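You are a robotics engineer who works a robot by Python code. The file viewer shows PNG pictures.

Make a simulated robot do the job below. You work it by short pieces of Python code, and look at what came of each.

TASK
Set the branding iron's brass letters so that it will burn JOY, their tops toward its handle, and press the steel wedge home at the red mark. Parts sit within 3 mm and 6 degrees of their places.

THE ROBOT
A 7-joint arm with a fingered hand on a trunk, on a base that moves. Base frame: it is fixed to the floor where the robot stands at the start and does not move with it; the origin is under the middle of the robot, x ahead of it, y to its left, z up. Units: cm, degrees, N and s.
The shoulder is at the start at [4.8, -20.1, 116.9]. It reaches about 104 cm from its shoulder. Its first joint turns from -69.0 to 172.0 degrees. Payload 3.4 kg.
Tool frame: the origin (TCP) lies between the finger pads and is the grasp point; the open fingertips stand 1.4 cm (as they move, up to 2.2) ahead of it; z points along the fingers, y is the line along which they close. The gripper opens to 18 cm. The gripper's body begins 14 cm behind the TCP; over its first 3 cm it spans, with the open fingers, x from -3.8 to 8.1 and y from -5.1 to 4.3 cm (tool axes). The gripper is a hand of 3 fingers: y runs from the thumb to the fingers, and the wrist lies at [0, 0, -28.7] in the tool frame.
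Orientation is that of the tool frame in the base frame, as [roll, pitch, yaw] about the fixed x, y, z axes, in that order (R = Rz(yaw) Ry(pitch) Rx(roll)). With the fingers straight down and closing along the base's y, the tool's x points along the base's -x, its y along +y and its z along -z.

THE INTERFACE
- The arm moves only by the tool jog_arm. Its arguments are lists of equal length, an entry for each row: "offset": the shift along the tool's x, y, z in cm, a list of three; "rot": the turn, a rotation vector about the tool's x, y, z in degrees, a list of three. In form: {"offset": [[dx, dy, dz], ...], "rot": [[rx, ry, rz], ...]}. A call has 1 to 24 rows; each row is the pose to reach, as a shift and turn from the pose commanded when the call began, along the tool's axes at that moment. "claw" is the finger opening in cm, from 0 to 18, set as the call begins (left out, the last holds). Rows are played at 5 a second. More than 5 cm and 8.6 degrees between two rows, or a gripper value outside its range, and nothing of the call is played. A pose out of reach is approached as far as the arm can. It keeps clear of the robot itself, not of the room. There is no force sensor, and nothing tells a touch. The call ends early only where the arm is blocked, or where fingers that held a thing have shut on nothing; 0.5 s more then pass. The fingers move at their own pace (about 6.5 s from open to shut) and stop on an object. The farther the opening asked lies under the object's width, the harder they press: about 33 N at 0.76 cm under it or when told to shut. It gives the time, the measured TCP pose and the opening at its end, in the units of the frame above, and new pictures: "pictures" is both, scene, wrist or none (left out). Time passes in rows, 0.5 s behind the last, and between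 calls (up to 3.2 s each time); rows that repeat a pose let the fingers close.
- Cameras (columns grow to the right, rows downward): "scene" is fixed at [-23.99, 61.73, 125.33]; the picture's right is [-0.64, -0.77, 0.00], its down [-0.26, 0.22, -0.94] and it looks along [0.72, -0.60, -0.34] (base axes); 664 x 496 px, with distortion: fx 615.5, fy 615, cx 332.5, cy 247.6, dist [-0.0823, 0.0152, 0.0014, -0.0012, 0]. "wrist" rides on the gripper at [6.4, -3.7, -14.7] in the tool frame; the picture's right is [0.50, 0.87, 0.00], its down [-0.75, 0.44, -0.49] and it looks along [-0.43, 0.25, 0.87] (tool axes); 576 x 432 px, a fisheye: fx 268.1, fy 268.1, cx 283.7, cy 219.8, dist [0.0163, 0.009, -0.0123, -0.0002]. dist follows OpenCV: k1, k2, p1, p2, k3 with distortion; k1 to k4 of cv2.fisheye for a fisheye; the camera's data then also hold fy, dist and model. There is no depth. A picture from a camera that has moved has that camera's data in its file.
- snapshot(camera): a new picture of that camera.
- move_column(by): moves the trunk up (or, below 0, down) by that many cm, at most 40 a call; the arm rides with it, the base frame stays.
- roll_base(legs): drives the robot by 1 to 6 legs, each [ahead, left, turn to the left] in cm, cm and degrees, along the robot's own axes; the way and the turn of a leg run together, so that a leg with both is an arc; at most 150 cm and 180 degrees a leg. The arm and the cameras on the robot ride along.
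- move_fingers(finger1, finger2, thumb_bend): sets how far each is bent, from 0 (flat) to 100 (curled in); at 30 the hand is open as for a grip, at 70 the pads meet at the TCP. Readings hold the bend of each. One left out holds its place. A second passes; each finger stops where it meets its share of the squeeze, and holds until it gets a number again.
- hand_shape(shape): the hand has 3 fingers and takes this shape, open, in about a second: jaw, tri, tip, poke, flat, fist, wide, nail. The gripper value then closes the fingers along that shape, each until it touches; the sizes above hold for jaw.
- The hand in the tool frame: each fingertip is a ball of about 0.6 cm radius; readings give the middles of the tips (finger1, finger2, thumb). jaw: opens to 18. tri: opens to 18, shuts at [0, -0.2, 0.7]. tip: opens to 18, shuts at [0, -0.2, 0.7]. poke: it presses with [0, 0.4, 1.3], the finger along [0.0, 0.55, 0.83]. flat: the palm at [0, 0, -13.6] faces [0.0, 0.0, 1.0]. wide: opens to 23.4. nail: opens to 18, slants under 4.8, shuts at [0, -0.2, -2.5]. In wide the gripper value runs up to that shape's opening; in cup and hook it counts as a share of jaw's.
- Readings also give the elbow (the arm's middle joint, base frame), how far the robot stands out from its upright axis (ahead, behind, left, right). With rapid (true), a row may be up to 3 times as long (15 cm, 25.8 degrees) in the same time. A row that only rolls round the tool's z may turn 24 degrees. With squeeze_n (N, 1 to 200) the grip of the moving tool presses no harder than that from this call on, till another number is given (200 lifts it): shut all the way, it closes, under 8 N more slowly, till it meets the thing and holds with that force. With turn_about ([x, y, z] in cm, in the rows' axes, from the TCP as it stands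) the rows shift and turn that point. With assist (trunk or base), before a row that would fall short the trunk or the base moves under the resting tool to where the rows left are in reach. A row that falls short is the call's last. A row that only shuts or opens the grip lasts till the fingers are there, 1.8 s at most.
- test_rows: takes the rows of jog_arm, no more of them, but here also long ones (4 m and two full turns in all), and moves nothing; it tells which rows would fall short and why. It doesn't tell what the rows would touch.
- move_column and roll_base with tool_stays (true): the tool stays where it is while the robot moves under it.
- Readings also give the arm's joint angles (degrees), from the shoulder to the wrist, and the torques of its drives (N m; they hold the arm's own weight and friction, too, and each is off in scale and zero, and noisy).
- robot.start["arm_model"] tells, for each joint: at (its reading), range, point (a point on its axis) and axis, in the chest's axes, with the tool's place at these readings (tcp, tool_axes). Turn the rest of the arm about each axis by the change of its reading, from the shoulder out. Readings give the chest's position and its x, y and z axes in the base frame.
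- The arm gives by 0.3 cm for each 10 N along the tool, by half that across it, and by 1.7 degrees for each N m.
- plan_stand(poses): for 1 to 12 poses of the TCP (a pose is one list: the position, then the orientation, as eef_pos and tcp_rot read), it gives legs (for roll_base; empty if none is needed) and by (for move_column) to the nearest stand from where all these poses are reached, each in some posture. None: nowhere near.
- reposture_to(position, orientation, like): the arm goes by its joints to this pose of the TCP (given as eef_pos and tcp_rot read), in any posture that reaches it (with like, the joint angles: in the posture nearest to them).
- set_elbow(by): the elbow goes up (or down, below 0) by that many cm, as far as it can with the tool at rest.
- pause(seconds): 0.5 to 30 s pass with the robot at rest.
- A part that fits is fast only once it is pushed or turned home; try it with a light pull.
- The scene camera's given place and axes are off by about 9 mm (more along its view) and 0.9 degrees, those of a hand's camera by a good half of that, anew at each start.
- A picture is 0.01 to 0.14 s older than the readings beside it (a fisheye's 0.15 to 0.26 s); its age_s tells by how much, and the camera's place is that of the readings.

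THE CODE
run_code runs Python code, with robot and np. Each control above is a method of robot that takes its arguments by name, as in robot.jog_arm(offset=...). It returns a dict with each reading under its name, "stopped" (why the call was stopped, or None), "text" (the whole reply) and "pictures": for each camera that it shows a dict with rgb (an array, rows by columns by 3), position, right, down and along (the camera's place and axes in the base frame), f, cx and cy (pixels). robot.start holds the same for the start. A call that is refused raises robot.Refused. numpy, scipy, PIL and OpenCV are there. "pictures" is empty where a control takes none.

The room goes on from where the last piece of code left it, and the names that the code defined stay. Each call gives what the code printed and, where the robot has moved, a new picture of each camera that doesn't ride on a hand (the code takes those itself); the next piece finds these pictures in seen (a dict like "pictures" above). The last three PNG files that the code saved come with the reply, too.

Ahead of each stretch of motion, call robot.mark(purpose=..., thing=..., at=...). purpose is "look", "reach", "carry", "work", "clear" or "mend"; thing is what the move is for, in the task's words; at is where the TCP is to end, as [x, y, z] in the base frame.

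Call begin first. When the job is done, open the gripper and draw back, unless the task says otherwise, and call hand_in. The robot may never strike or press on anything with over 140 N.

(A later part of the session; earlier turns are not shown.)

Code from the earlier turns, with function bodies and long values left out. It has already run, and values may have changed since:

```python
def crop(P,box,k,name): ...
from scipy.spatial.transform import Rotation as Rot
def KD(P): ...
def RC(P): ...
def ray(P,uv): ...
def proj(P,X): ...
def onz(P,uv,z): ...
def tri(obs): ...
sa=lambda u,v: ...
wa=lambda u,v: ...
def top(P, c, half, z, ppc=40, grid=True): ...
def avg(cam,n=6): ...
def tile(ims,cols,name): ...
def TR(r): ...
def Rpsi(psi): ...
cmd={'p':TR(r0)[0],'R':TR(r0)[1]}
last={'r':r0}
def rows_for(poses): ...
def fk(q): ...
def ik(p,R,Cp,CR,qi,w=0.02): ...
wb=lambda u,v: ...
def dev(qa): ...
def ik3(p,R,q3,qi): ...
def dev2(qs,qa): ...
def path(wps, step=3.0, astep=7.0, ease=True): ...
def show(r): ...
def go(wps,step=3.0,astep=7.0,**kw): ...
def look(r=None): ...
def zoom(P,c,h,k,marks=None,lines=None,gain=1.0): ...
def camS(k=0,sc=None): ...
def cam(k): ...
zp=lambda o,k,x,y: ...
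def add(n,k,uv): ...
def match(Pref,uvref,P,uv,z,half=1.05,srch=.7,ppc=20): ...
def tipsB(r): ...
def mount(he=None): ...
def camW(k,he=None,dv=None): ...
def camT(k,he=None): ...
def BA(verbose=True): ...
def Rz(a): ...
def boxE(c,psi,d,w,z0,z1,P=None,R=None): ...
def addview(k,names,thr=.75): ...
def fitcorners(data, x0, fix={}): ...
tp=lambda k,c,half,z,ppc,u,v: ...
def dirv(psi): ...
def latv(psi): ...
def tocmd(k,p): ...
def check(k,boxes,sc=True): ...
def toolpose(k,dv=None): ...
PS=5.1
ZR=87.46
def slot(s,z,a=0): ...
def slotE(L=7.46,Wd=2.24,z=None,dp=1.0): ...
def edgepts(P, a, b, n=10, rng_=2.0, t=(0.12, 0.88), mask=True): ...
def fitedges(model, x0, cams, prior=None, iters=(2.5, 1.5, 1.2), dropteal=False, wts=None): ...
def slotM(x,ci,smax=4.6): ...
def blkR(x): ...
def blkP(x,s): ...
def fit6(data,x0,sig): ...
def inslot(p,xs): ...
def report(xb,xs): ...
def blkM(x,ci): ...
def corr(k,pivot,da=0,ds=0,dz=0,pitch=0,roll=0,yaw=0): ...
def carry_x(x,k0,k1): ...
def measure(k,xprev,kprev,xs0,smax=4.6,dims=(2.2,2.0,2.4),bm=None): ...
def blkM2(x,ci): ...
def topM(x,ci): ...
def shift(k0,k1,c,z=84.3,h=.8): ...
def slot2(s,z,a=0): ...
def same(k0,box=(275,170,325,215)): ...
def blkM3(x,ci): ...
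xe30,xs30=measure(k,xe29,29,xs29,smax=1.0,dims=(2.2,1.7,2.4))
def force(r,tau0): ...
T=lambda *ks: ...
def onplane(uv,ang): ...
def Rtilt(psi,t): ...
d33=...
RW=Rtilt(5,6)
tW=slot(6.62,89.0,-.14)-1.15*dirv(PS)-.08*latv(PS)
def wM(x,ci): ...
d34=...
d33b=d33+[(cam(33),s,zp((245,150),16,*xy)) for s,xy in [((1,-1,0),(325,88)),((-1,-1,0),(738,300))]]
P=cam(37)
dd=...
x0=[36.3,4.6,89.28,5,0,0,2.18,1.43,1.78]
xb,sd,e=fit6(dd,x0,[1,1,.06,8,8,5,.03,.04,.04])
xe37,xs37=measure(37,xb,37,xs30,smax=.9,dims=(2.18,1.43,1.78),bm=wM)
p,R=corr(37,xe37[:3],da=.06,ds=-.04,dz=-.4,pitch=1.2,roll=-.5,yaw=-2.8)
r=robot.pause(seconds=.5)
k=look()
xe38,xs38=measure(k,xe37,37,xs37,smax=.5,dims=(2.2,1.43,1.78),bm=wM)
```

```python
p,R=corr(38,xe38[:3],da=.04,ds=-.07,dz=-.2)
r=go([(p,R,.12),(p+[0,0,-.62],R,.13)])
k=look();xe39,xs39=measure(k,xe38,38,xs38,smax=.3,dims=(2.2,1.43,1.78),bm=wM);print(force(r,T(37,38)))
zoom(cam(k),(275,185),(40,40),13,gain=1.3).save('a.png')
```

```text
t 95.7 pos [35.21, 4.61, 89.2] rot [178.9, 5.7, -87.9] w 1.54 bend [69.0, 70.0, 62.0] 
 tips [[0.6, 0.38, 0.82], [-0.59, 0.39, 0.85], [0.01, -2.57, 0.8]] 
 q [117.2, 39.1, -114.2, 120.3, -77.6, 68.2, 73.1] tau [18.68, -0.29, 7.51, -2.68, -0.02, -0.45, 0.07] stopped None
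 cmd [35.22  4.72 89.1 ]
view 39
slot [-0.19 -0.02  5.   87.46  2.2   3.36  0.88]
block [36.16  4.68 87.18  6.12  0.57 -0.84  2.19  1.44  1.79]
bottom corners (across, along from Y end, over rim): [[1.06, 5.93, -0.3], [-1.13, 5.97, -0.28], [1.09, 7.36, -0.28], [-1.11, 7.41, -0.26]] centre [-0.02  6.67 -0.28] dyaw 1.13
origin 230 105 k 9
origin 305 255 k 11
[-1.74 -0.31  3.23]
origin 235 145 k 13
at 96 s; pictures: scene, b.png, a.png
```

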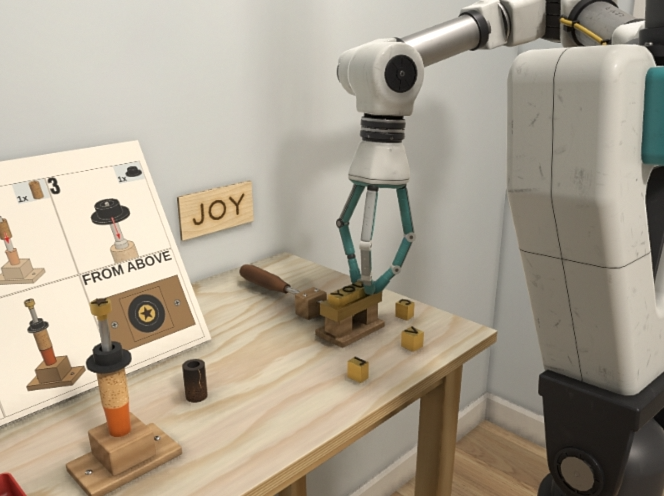

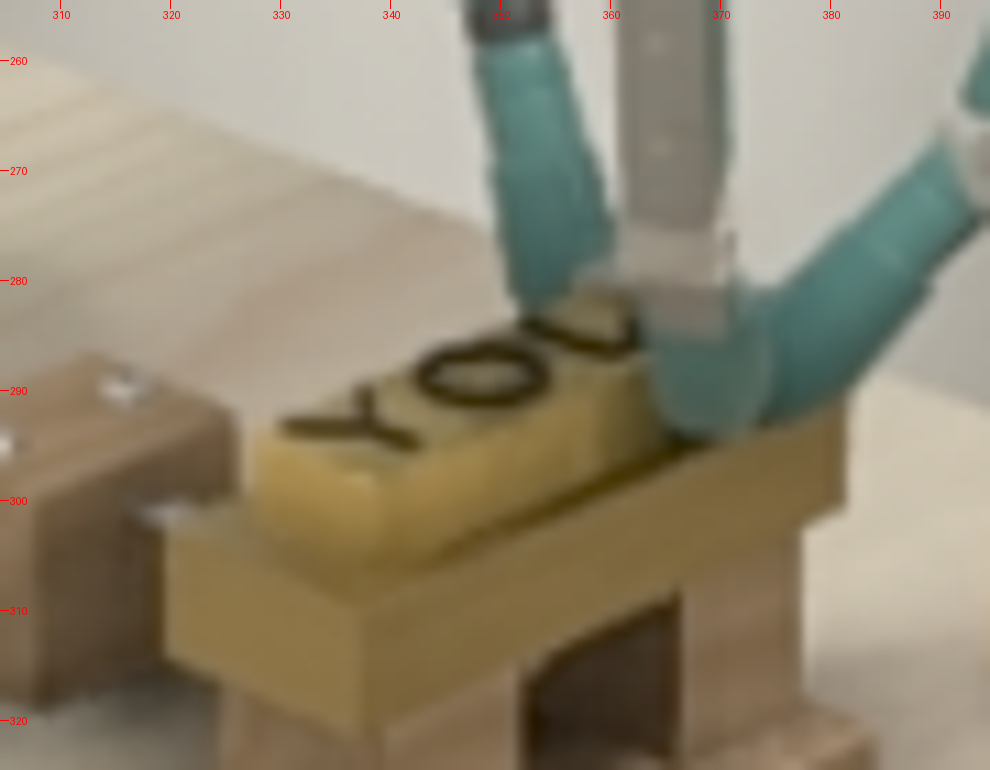

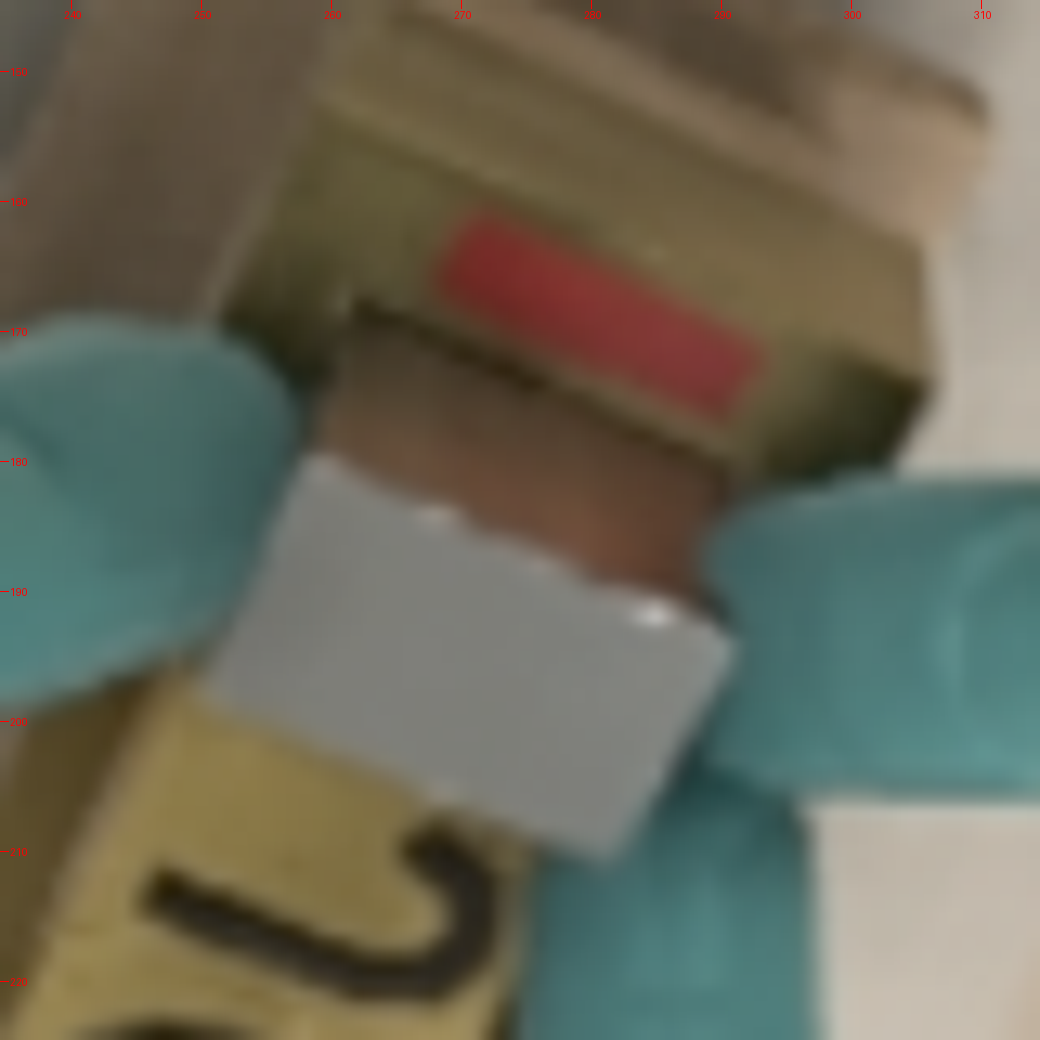

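```python
p,R=corr(39,xe39[:3],da=-.09,ds=.02,dz=-.1,yaw=-.4)
r=go([(p,R,.07)]);print(force(r,T(37,38)))
robot.mark(purpose='clear',thing='steel wedge',at=(cmd['p']+[0,0,3.5]).tolist())
r=robot.move_fingers(finger1=67,finger2=67,thumb_bend=60);show(r)
p0=cmd['p'].copy()
r=go([(p0+[-.05,-.05,1.0],cmd['R'],.5),(p0+[0,0,2.2],Rtilt(3,4),.7),(p0+[1.2,.15,3.8],Rpsi(5),.8)])
k=look();zoom(cam(k),(285,175),(50,50),10,gain=1.3).save('a.png');zoom(camS(k),(355,280),(45,35),11,gain=1.4).save('b.png')
```

```text
t 96.4 pos [35.16, 4.66, 89.21] rot [179.0, 5.7, -88.4] w 1.55 bend [69.0, 70.0, 62.0] 
 tips [[0.69, 0.39, 0.83], [-0.6, 0.36, 0.6], [0.01, -2.57, 0.8]] 
 q [117.2, 39.0, -114.1, 120.5, -77.7, 68.2, 73.9] tau [18.63, -0.79, 7.04, -1.6, 0.32, -0.45, 0.07] stopped None
 cmd [35.13  4.7  89.  ]
[-0.16 -0.76  4.13]
t 97.8 pos [35.07, 4.7, 89.28] rot [178.9, 5.4, -88.3] w 2.16 bend [69.0, 68.0, 60.0] 
 tips [[0.77, 0.53, 0.79], [-0.88, 0.64, 0.67], [0.06, -3.1, 0.83]] 
 q [117.2, 39.0, -114.1, 120.4, -77.6, 68.3, 73.8] tau [17.96, -1.55, 7.01, -2.22, 0.18, -0.74, 0.03] stopped None
t 99.9 pos [36.28, 4.91, 92.84] rot [179.8, 0.1, -84.9] w 2.28 bend [67.0, 67.0, 60.0] 
 tips [[1.09, 0.71, 0.72], [-1.11, 0.58, 0.66], [-0.01, -2.87, 0.68]] 
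 q [121.6, 34.2, -112.8, 117.2, -73.8, 74.4, 71.2] tau [20.0, -0.29, 8.18, -2.68, 0.64, -0.18, 0.03] stopped None
 cmd [36.33  4.85 92.8 ]
view 40
origin 235 125 k 10
origin 310 245 k 11
at 100 s; pictures: scene, a.png, b.png
```

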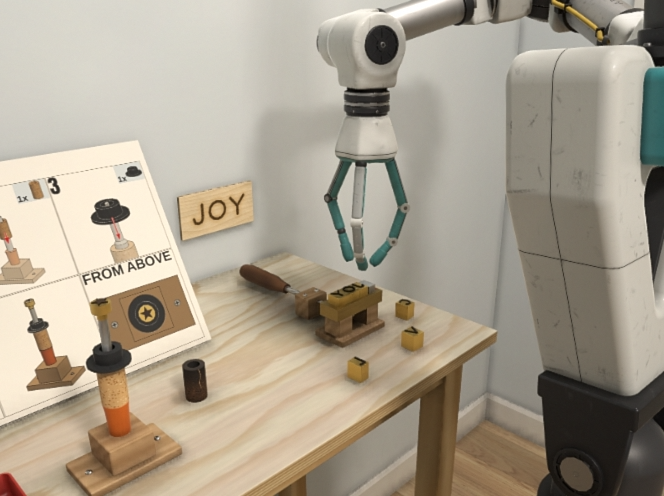

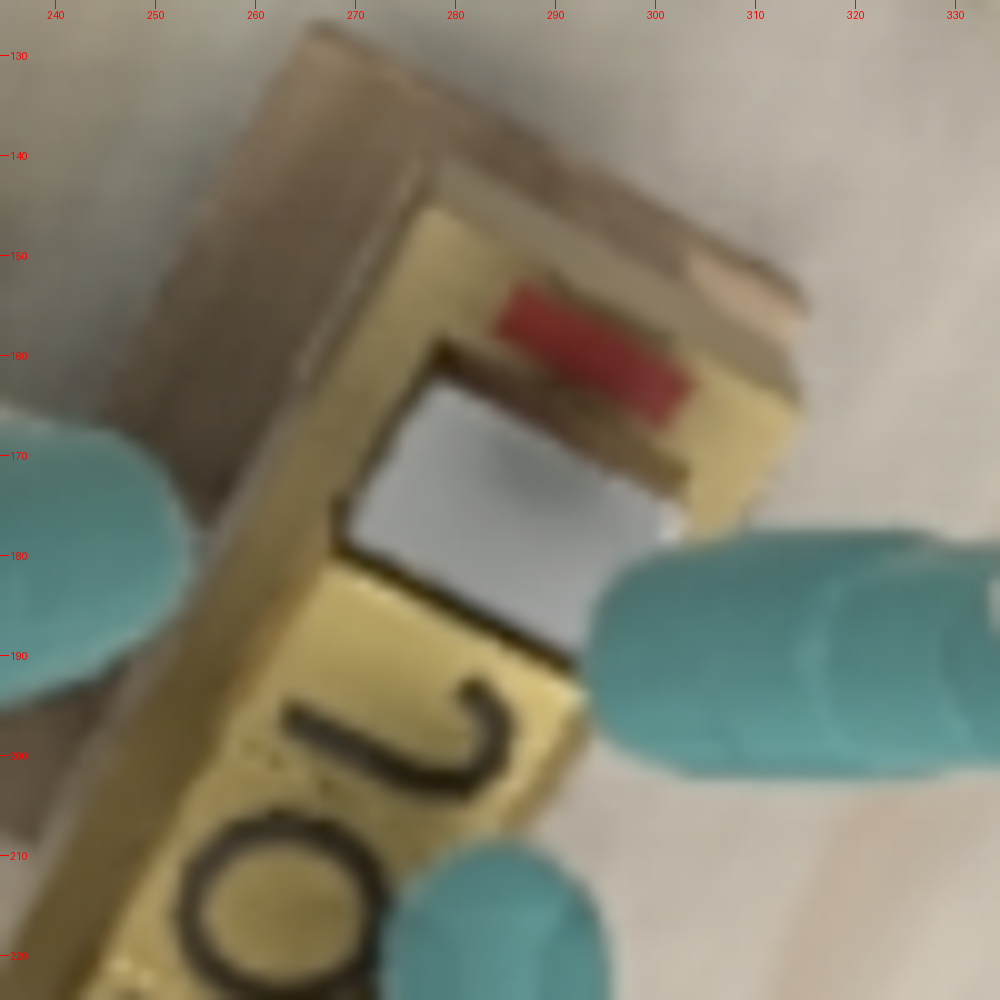

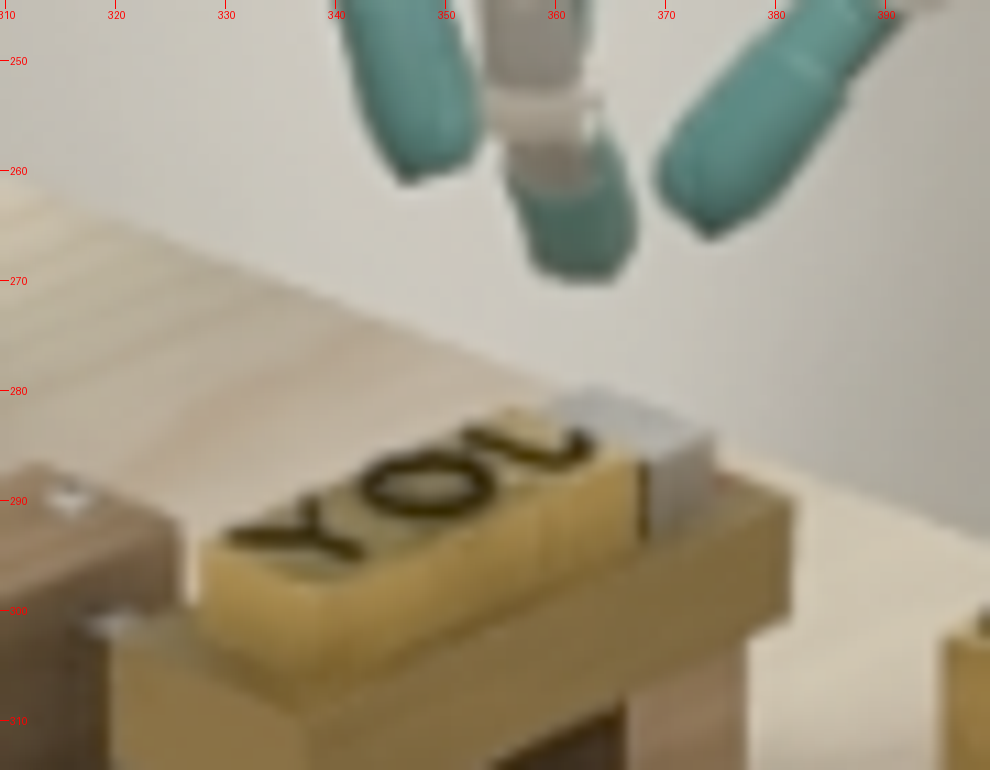

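```python
dw=[(cam(40),s,zp((235,125),10,*xy)) for s,xy in [((1,1,1),(341,538)),((1,-1,1),(438,372)),((-1,-1,1),(688,508))]]
dw+=[(cam('s'),s,zp((310,245),11,*xy)) for s,xy in [((1,-1,1),(598,385)),((-1,-1,1),(716,432)),((-1,1,1),(648,463))]]
fw3,e=fitcorners(dw,[36.3,4.6,5,2.2,1.43,86.3,88.5],{5:86.3});print(fw3,e)
robot.mark(purpose='work',thing='steel wedge',at=[36.5,4.65,89.7])
r=robot.hand_shape(shape='poke');last['r']=r;show(r)
k=look();zoom(cam(k),(285,185),(60,60),9,gain=1.3,marks=proj(camT(k),r['fingertips']),lines=boxE(fw3[:2],fw3[2],2.2,1.43,87.46,fw3[6],cam(k))).save('a.png');zoom(camS(k),(360,250),(75,75),7,gain=1.3).save('b.png')
```

```text
[36.29  4.66  5.37  2.17  1.49 86.3  88.53] 0.5126233995086977
t 101.5 pos [36.27, 4.93, 92.85] rot [179.9, 0.2, -84.9] w 0.0 bend [74.0, 74.0, 70.0] 
 tips [[1.23, 0.82, -4.53], [-1.3, 0.69, -4.57], [0.04, 0.75, 0.72]] 
 q [121.6, 34.3, -112.7, 117.3, -73.8, 74.3, 71.2] tau [19.49, -0.56, 8.0, -2.81, 0.55, -0.26, 0.07] stopped None
view 41
origin 225 125 k 9
origin 285 175 k 7
at 101 s; pictures: scene, a.png, b.png
```

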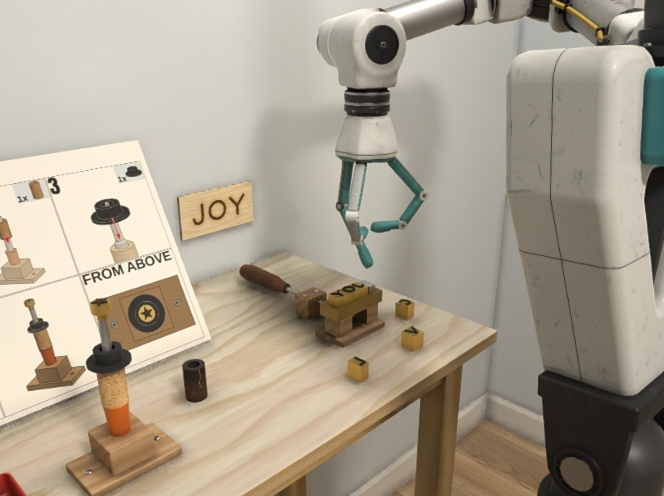

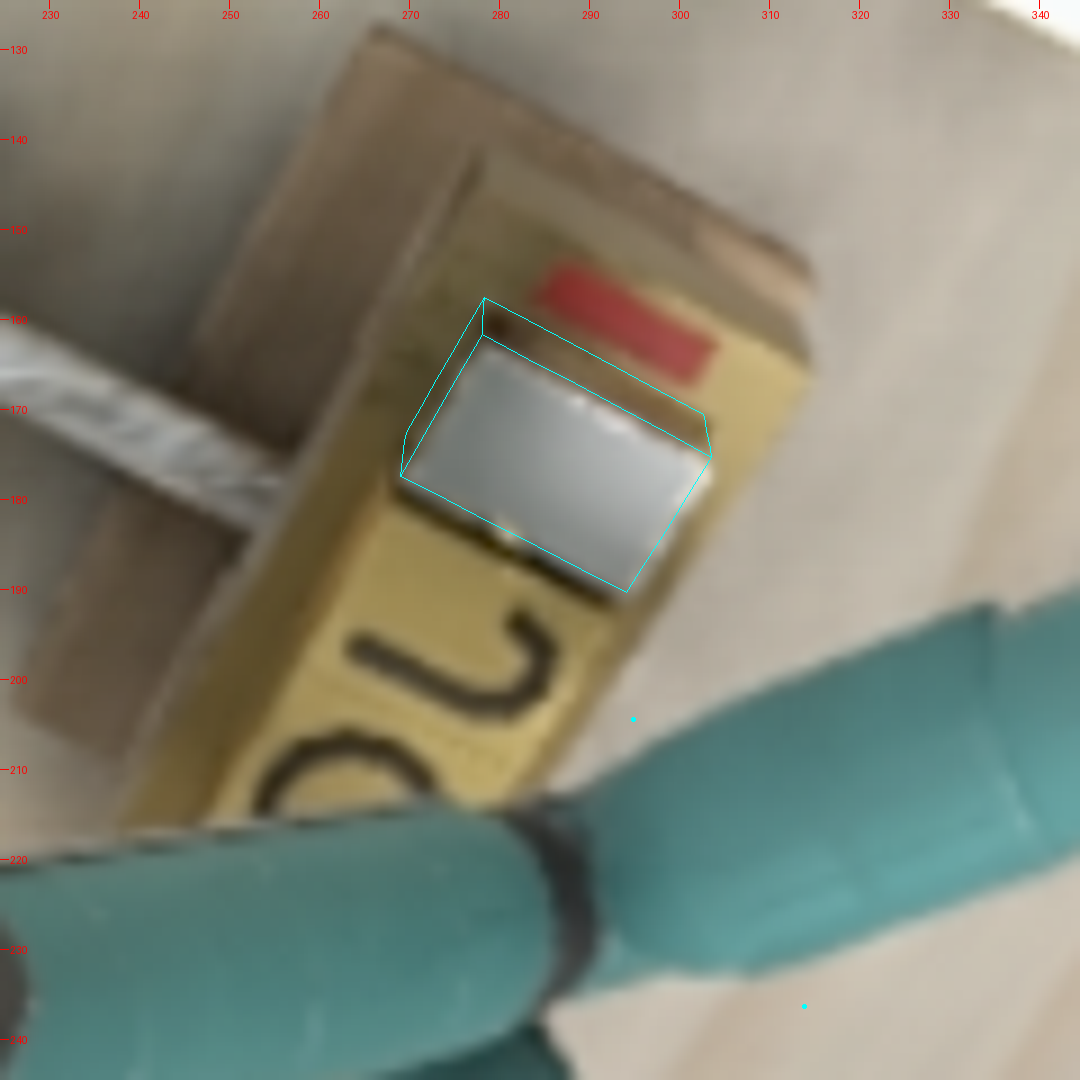

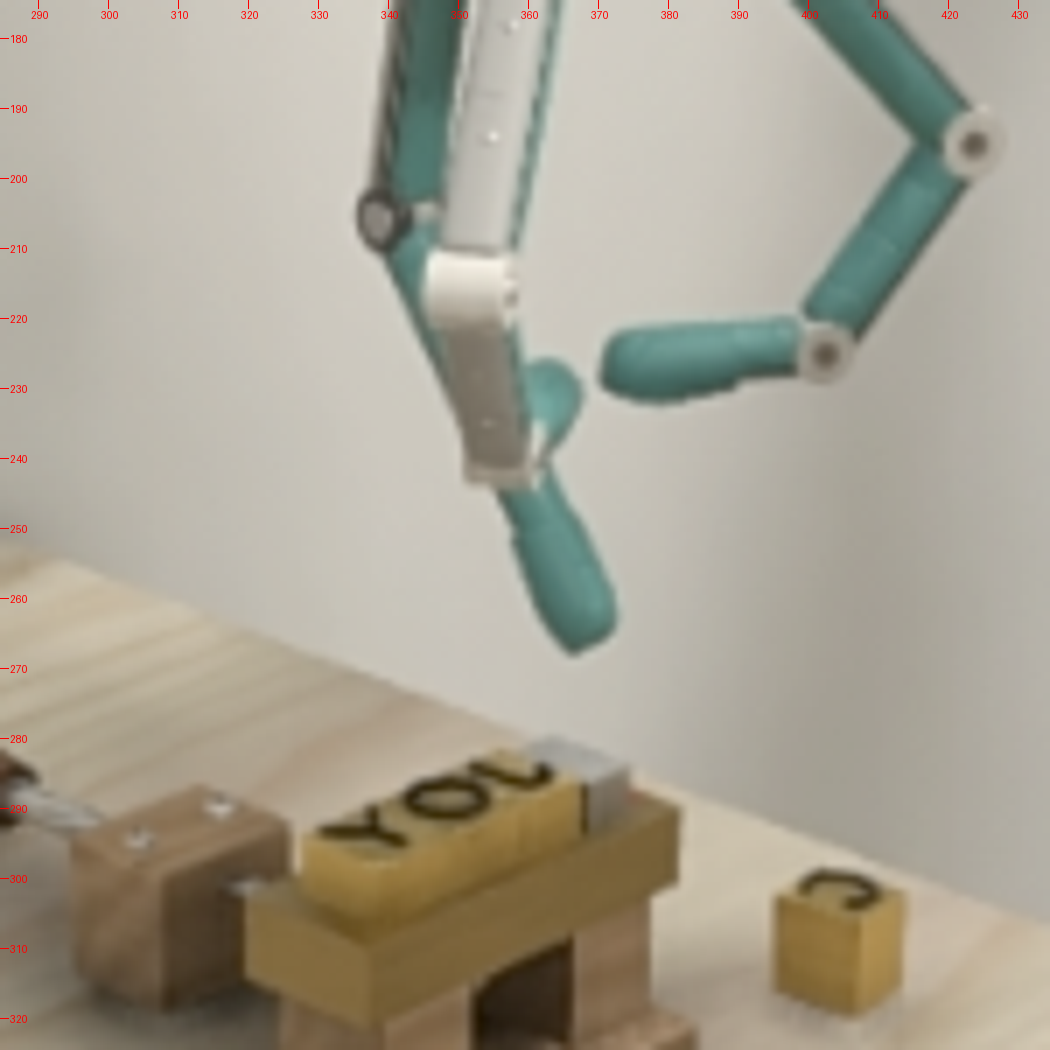

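```python
RP=Rot.from_rotvec(-15*latv(PS),degrees=True).as_matrix()@Rpsi(5);print(RP@[0,.55,.83])
tipT=np.array([0,.65,.72]);wc=np.array([36.33,4.6,88.53])
pP=wc+.1*dirv(PS)+[0,0,.62]-RP@tipT
robot.mark(purpose='work',thing='steel wedge',at=pP.tolist())
r=go([(pP+[0,0,1.2],RP,.5),(pP+[0,0,.35],RP,.25)],astep=2.5,squeeze_n=200)
k=look();kfree=k
print(tipsB(r)[2])
zoom(cam(k),(285,205),(50,50),10,gain=1.3,marks=proj(camT(k),r['fingertips']),lines=boxE(fw3[:2],fw3[2],2.2,1.43,87.46,fw3[6],cam(k))).save('a.png');zoom(camS(k),(355,280),(45,35),11,gain=1.4).save('b.png')
```

```text
[-0.32 -0.03 -0.94]
t 103.9 pos [36.92, 4.68, 90.39] rot [-165.0, 0.3, -84.8] w 0.0 bend [74.0, 74.0, 70.0] 
 tips [[1.38, 0.77, -4.63], [-1.39, 0.84, -4.73], [-0.03, 0.0, 0.68]] 
 q [124.0, 33.8, -114.9, 128.9, -92.1, 68.1, 88.0] tau [17.61, -1.02, 7.4, -2.32, 0.41, -0.21, 0.08] stopped None
 cmd [36.87  4.65 90.36]
view 42
[37.09  4.73 89.73]
origin 235 155 k 10
origin 310 245 k 11
at 104 s; pictures: scene, a.png, b.png
```

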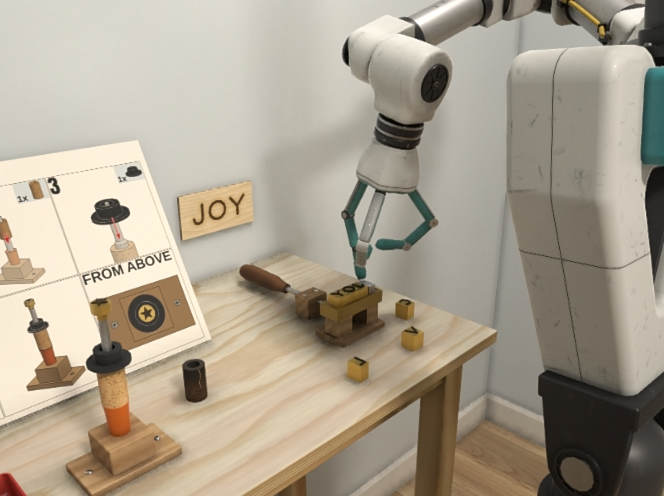

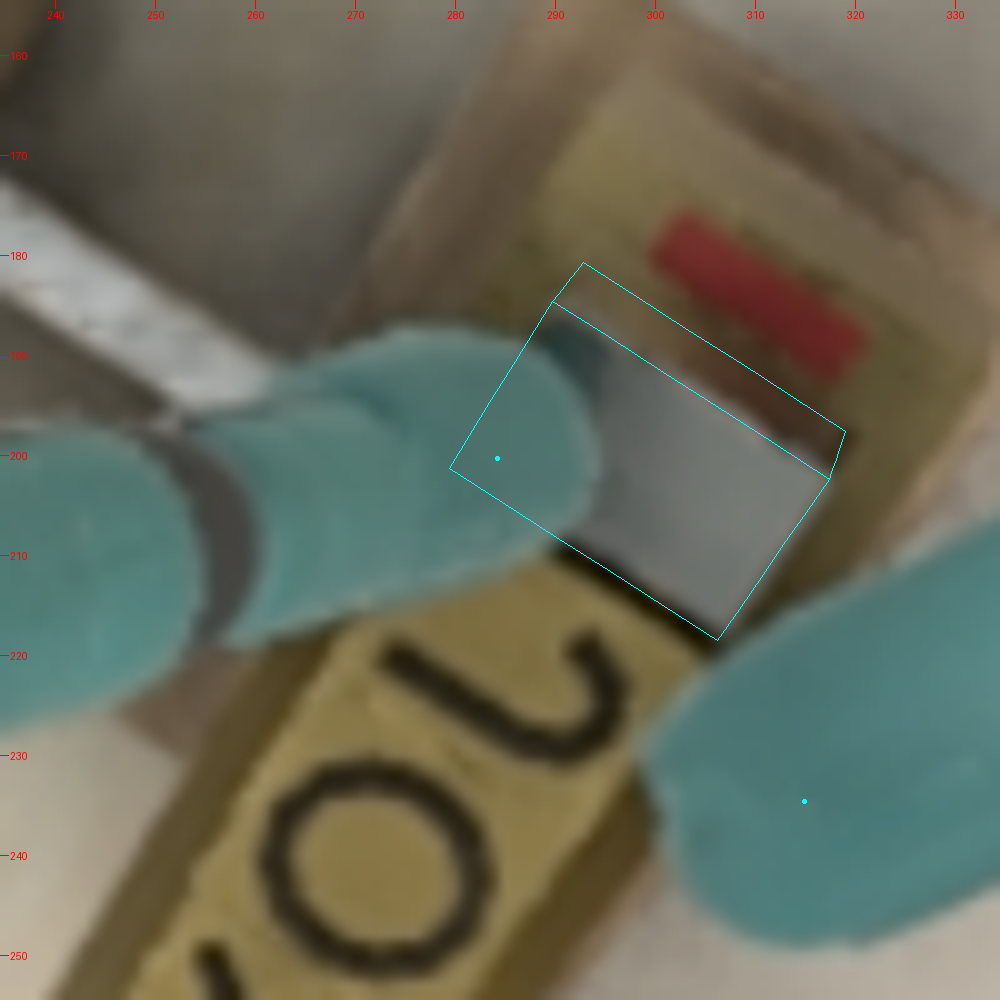

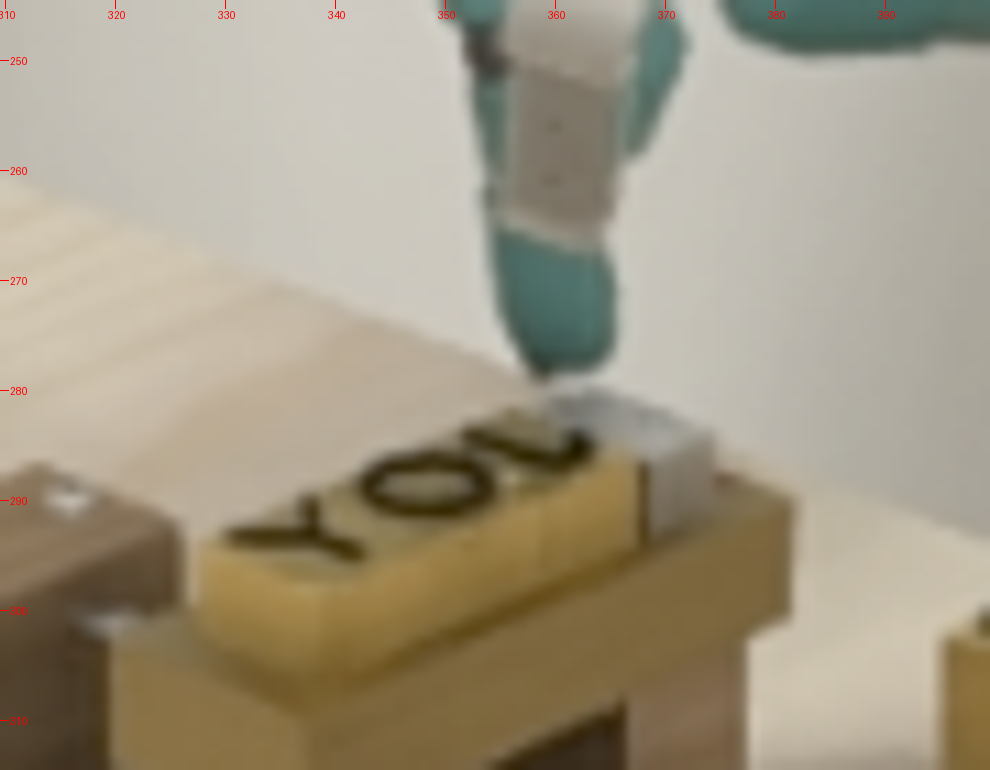

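```python
pc=cmd['p']+np.array([-.76,-.1,-.6])
robot.mark(purpose='work',thing='steel wedge',at=(pc+[0,0,-.3]).tolist())
r=go([(pc+[0,0,.3],RP,.25),(pc+[0,0,-.7],RP,.14)])
k=look();print(tipsB(r)[2],force(r,T(kfree)))
zoom(cam(k),(285,205),(50,50),10,gain=1.3).save('a.png');zoom(camS(k),(355,280),(45,35),11,gain=1.4).save('b.png')
```

```text
t 106.5 pos [36.03, 4.49, 89.88] rot [-164.6, 0.3, -84.9] w 0.0 bend [74.0, 74.0, 70.0] 
 tips [[1.38, 0.77, -4.63], [-1.39, 0.84, -4.73], [0.08, 0.05, 0.71]] 
 q [123.4, 33.4, -114.9, 130.4, -93.8, 68.2, 90.4] tau [9.4, -2.7, 1.39, -0.13, 0.81, -1.26, 0.08] stopped None
 cmd [36.11  4.55 89.06]
view 43
[36.18  4.43 89.18] [ 0.39 -3.54 23.41]
origin 235 155 k 10
origin 310 245 k 11
at 106 s; pictures: scene, a.png, b.png
```

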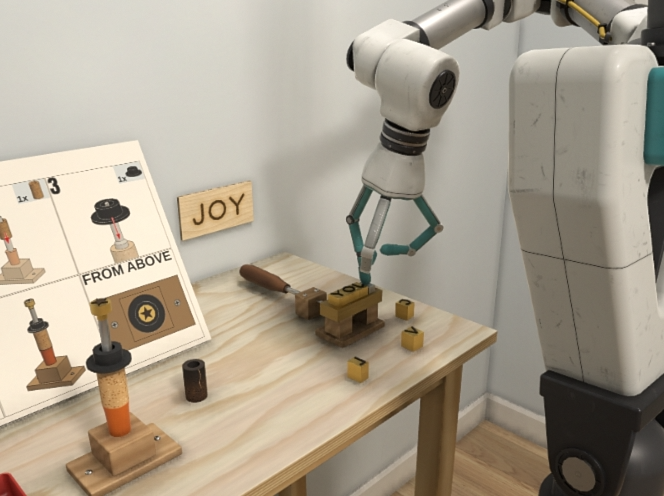

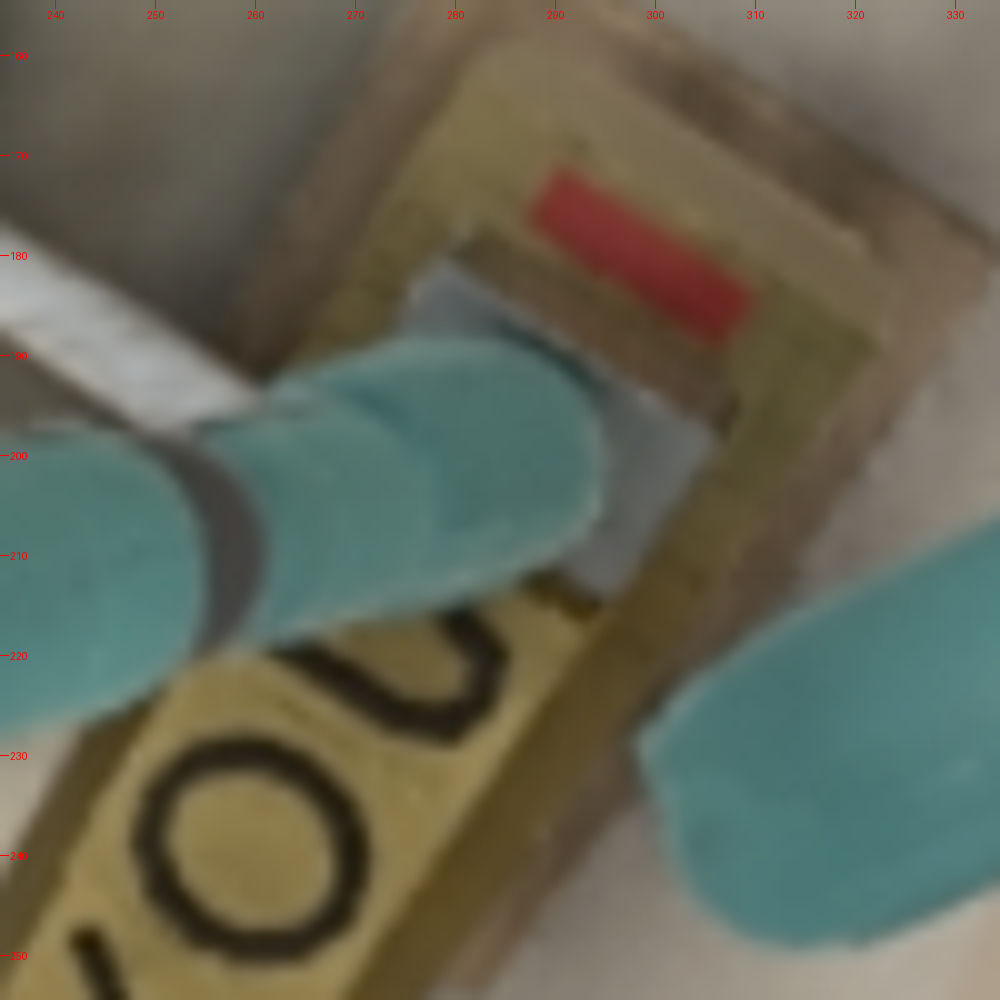

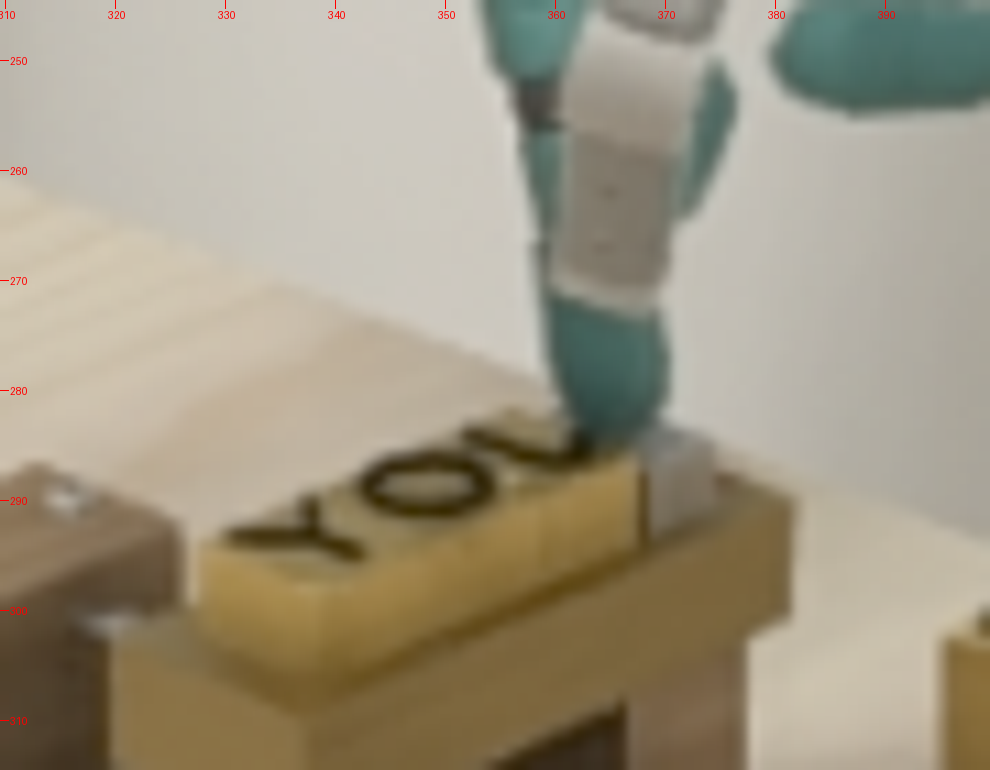

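```python
r=go([(cmd['p']+[0,-.08,-.7],RP,.14)])
k=look();print(tipsB(r)[2],force(r,T(kfree)))
tile([zoom(camS(kk),(368,287),(16,14),18,gain=1.4) for kk in (41,42,43,k)],2,'b.png')
zoom(cam(k),(285,205),(50,50),10,gain=1.3).save('a.png')
```

```text
t 108.1 pos [36.22, 4.55, 89.77] rot [-164.1, 0.3, -84.9] w 0.0 bend [74.0, 74.0, 70.0] 
 tips [[1.38, 0.77, -4.63], [-1.39, 0.84, -4.73], [0.08, 0.05, 0.71]] 
 q [123.1, 33.4, -114.9, 130.2, -94.2, 68.2, 90.4] tau [4.38, -3.22, -3.63, 0.8, 0.9, -1.46, 0.02] stopped None
 cmd [36.11  4.47 88.36]
view 44
[36.37  4.49 89.07] [-0.34 -4.18 39.7 ]
origin 352 273 k 18
origin 352 273 k 18
origin 352 273 k 18
origin 352 273 k 18
origin 235 155 k 10
at 108 s; pictures: scene, b.png, a.png
```

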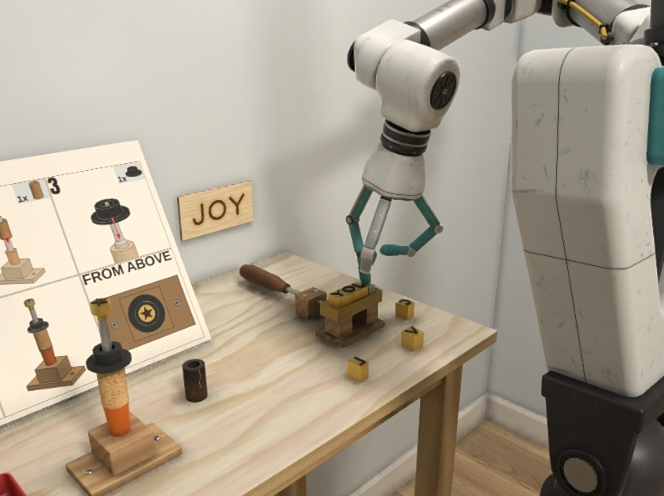

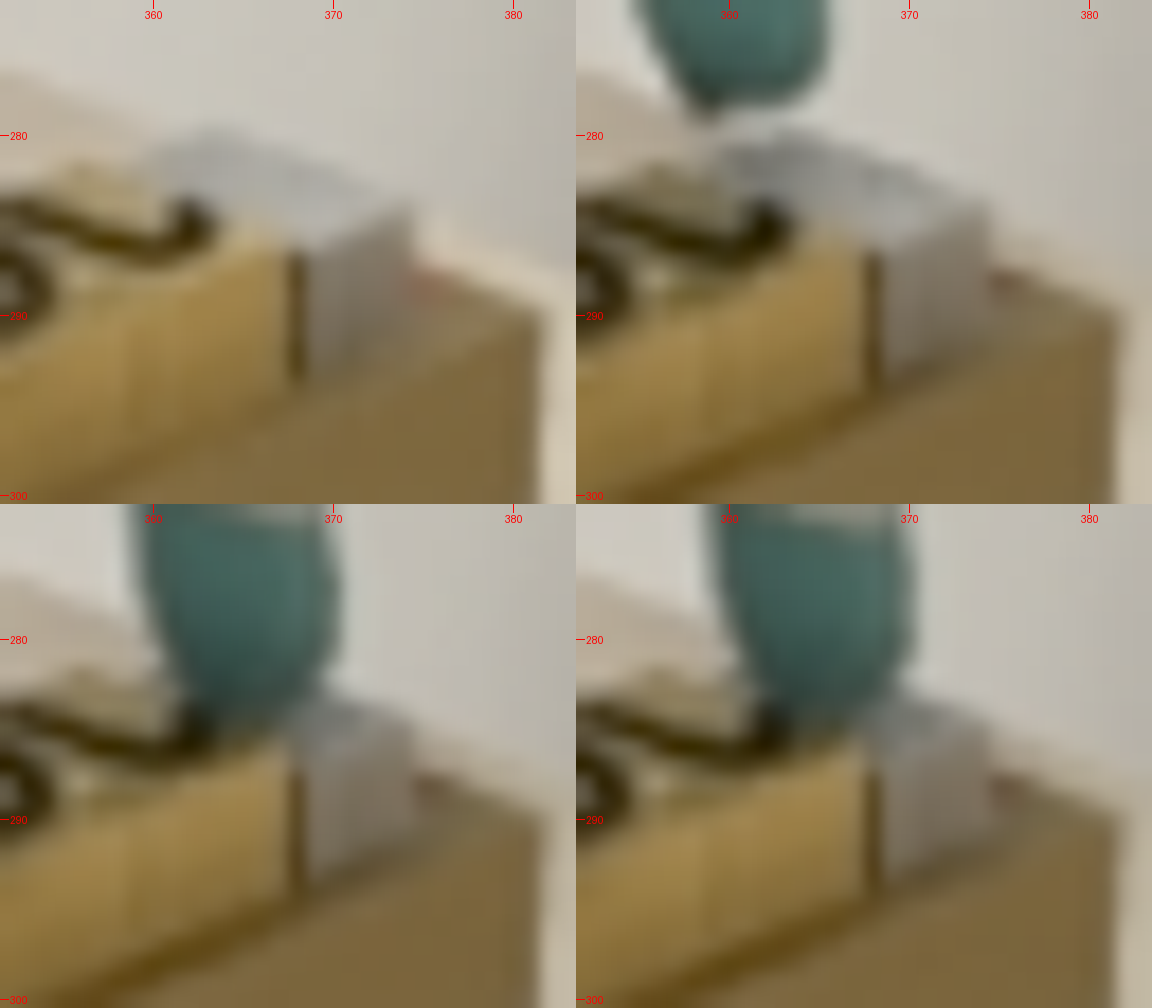

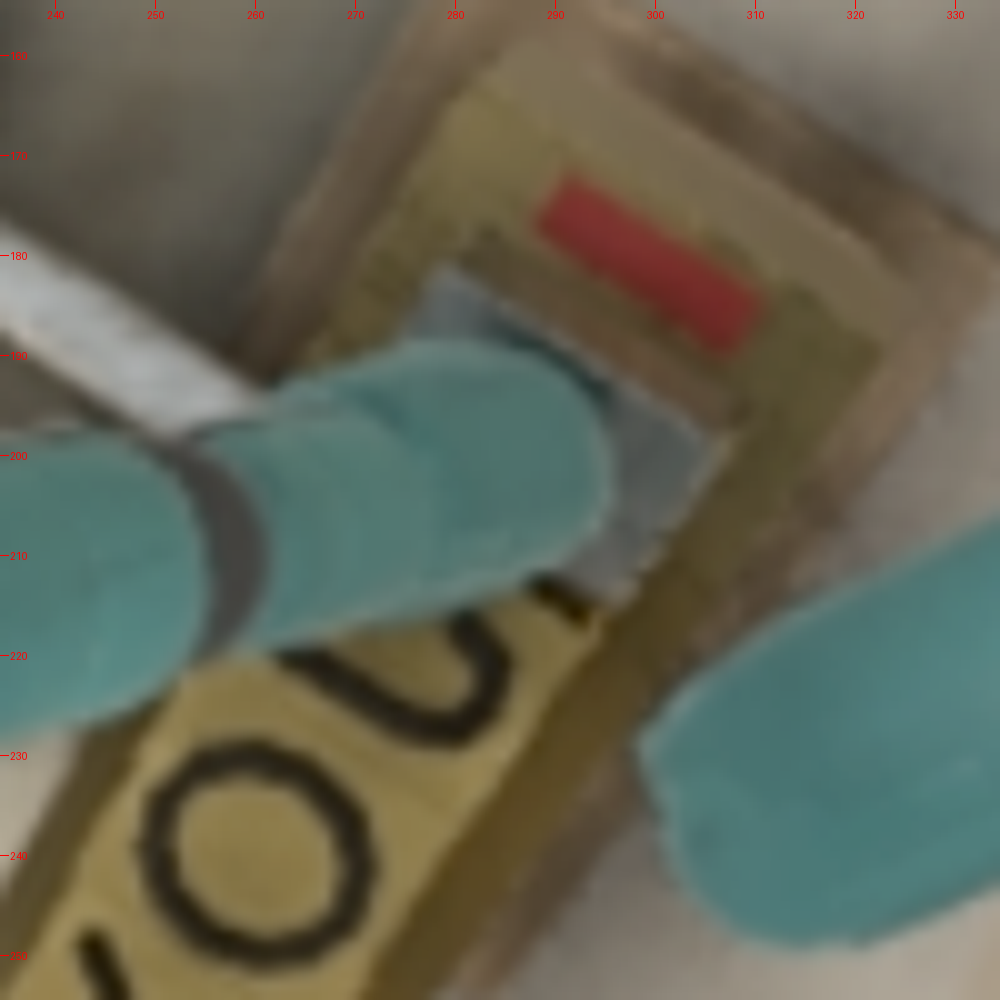

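```python
gT=np.array([36.3,4.6,89.0])-1.1*dirv(PS)
robot.mark(purpose='reach',thing='steel wedge',at=gT.tolist())
r=go([(np.array([36.12,4.55,90.2]),RP,.4),(np.array([36.0,4.55,91.2]),RP,.5),(gT+[0,0,3.0],Rpsi(5),.5)],astep=3,squeeze_n=8)
r=robot.move_fingers(finger1=67,finger2=67,thumb_bend=58);last['r']=r;show(r)
k=look();zoom(cam(k),(275,185),(60,60),9,gain=1.3,marks=proj(camT(k),r['fingertips']),lines=boxE(fw3[:2],fw3[2],2.2,1.43,87.46,88.46,cam(k))).save('a.png');zoom(camS(k),(355,280),(45,35),11,gain=1.4).save('b.png')
```

```text
t 111.8 pos [35.29, 4.45, 91.9] rot [179.7, 0.1, -84.9] w 0.0 bend [74.0, 74.0, 70.0] 
 tips [[1.38, 0.77, -4.63], [-1.39, 0.84, -4.73], [0.07, -0.02, 0.74]] 
 q [121.2, 35.1, -113.2, 119.3, -74.9, 73.7, 72.5] tau [18.87, 0.0, 7.65, -2.57, 0.52, -0.3, 0.0] stopped None
 cmd [35.2  4.5 92. ]
t 113.1 pos [35.29, 4.44, 91.89] rot [179.7, 0.1, -84.9] w 3.34 bend [76.0, 77.0, 66.0] 
 tips [[0.67, 0.36, -3.96], [-0.48, 0.32, -3.85], [0.0, -1.37, 0.62]] 
 q [121.1, 35.1, -113.2, 119.3, -74.9, 73.7, 72.5] tau [19.2, -0.43, 7.83, -2.62, 0.59, -0.24, 0.05] stopped None
view 45
origin 215 125 k 9
origin 310 245 k 11
at 113 s; pictures: scene, a.png, b.png
```

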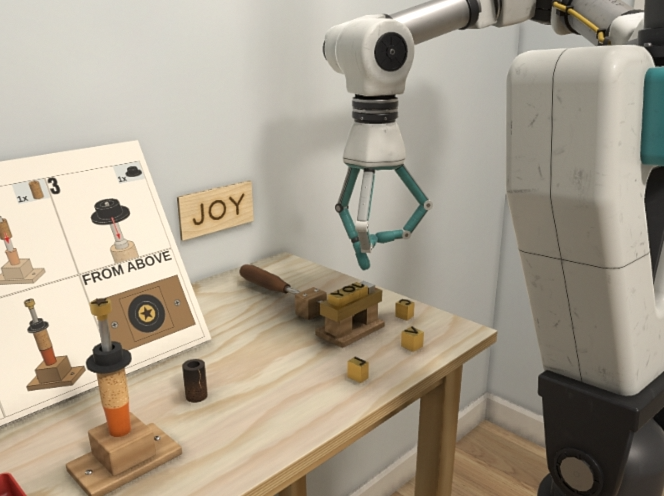

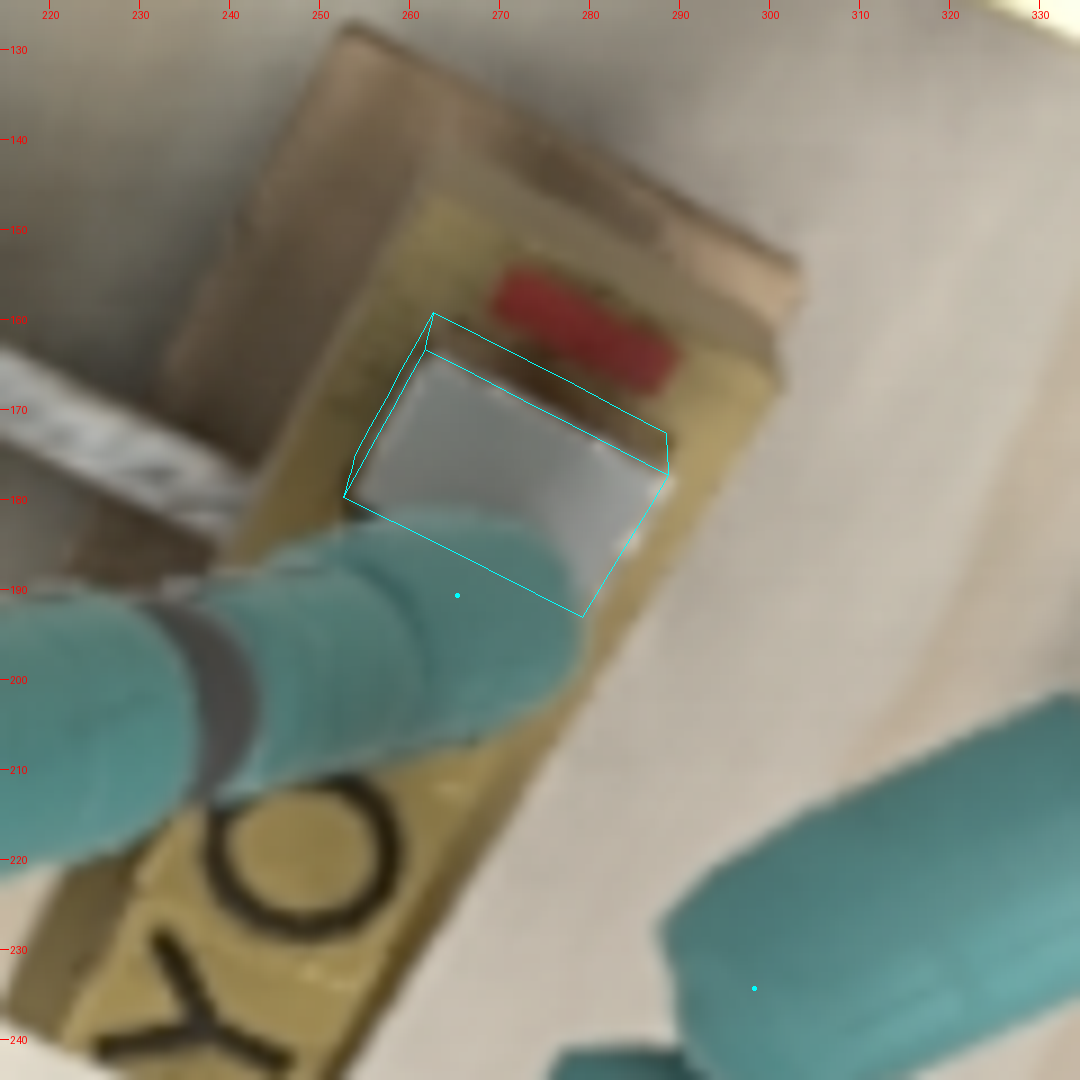

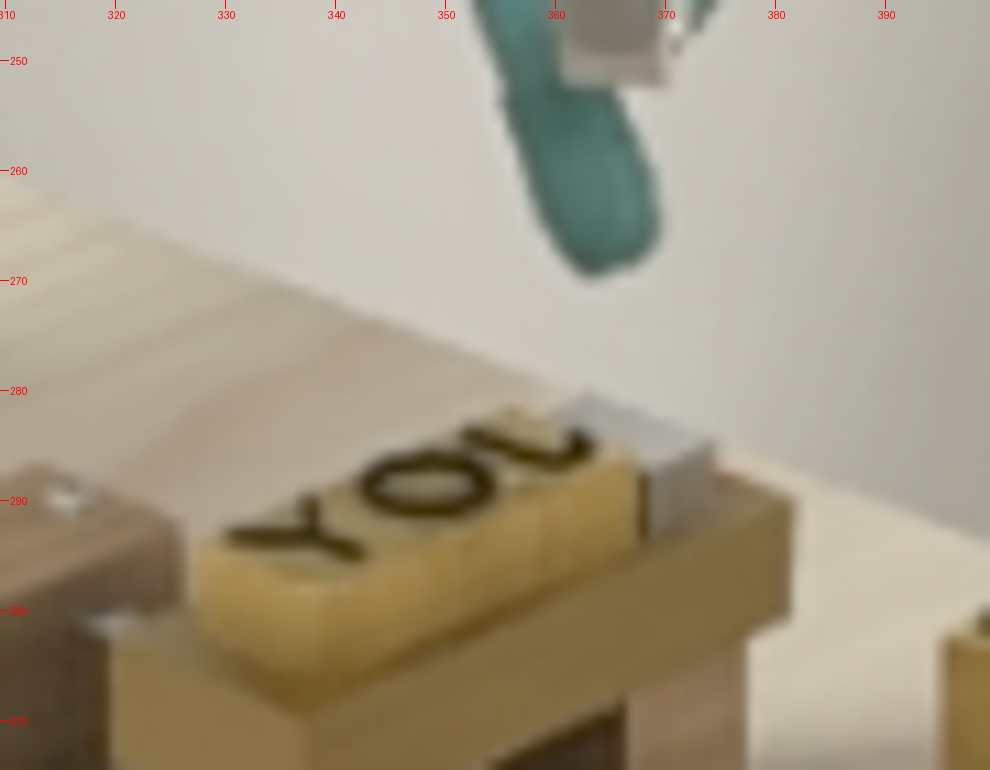

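```python
r=robot.pause(seconds=.5);last['r']=r;show(r);print(r['shape'])
```

```text
t 113.6 pos [35.29, 4.44, 91.88] rot [179.7, 0.1, -84.9] w 3.43 bend [76.0, 76.0, 62.0] 
 tips [[0.64, 0.32, -3.43], [-0.47, 0.2, -3.49], [-0.04, -2.38, 0.7]] 
 q [121.1, 35.1, -113.2, 119.3, -74.9, 73.7, 72.5] tau [19.24, -0.52, 7.83, -2.63, 0.59, -0.23, 0.04] stopped None
fingers
at 114 s; pictures: scene
```

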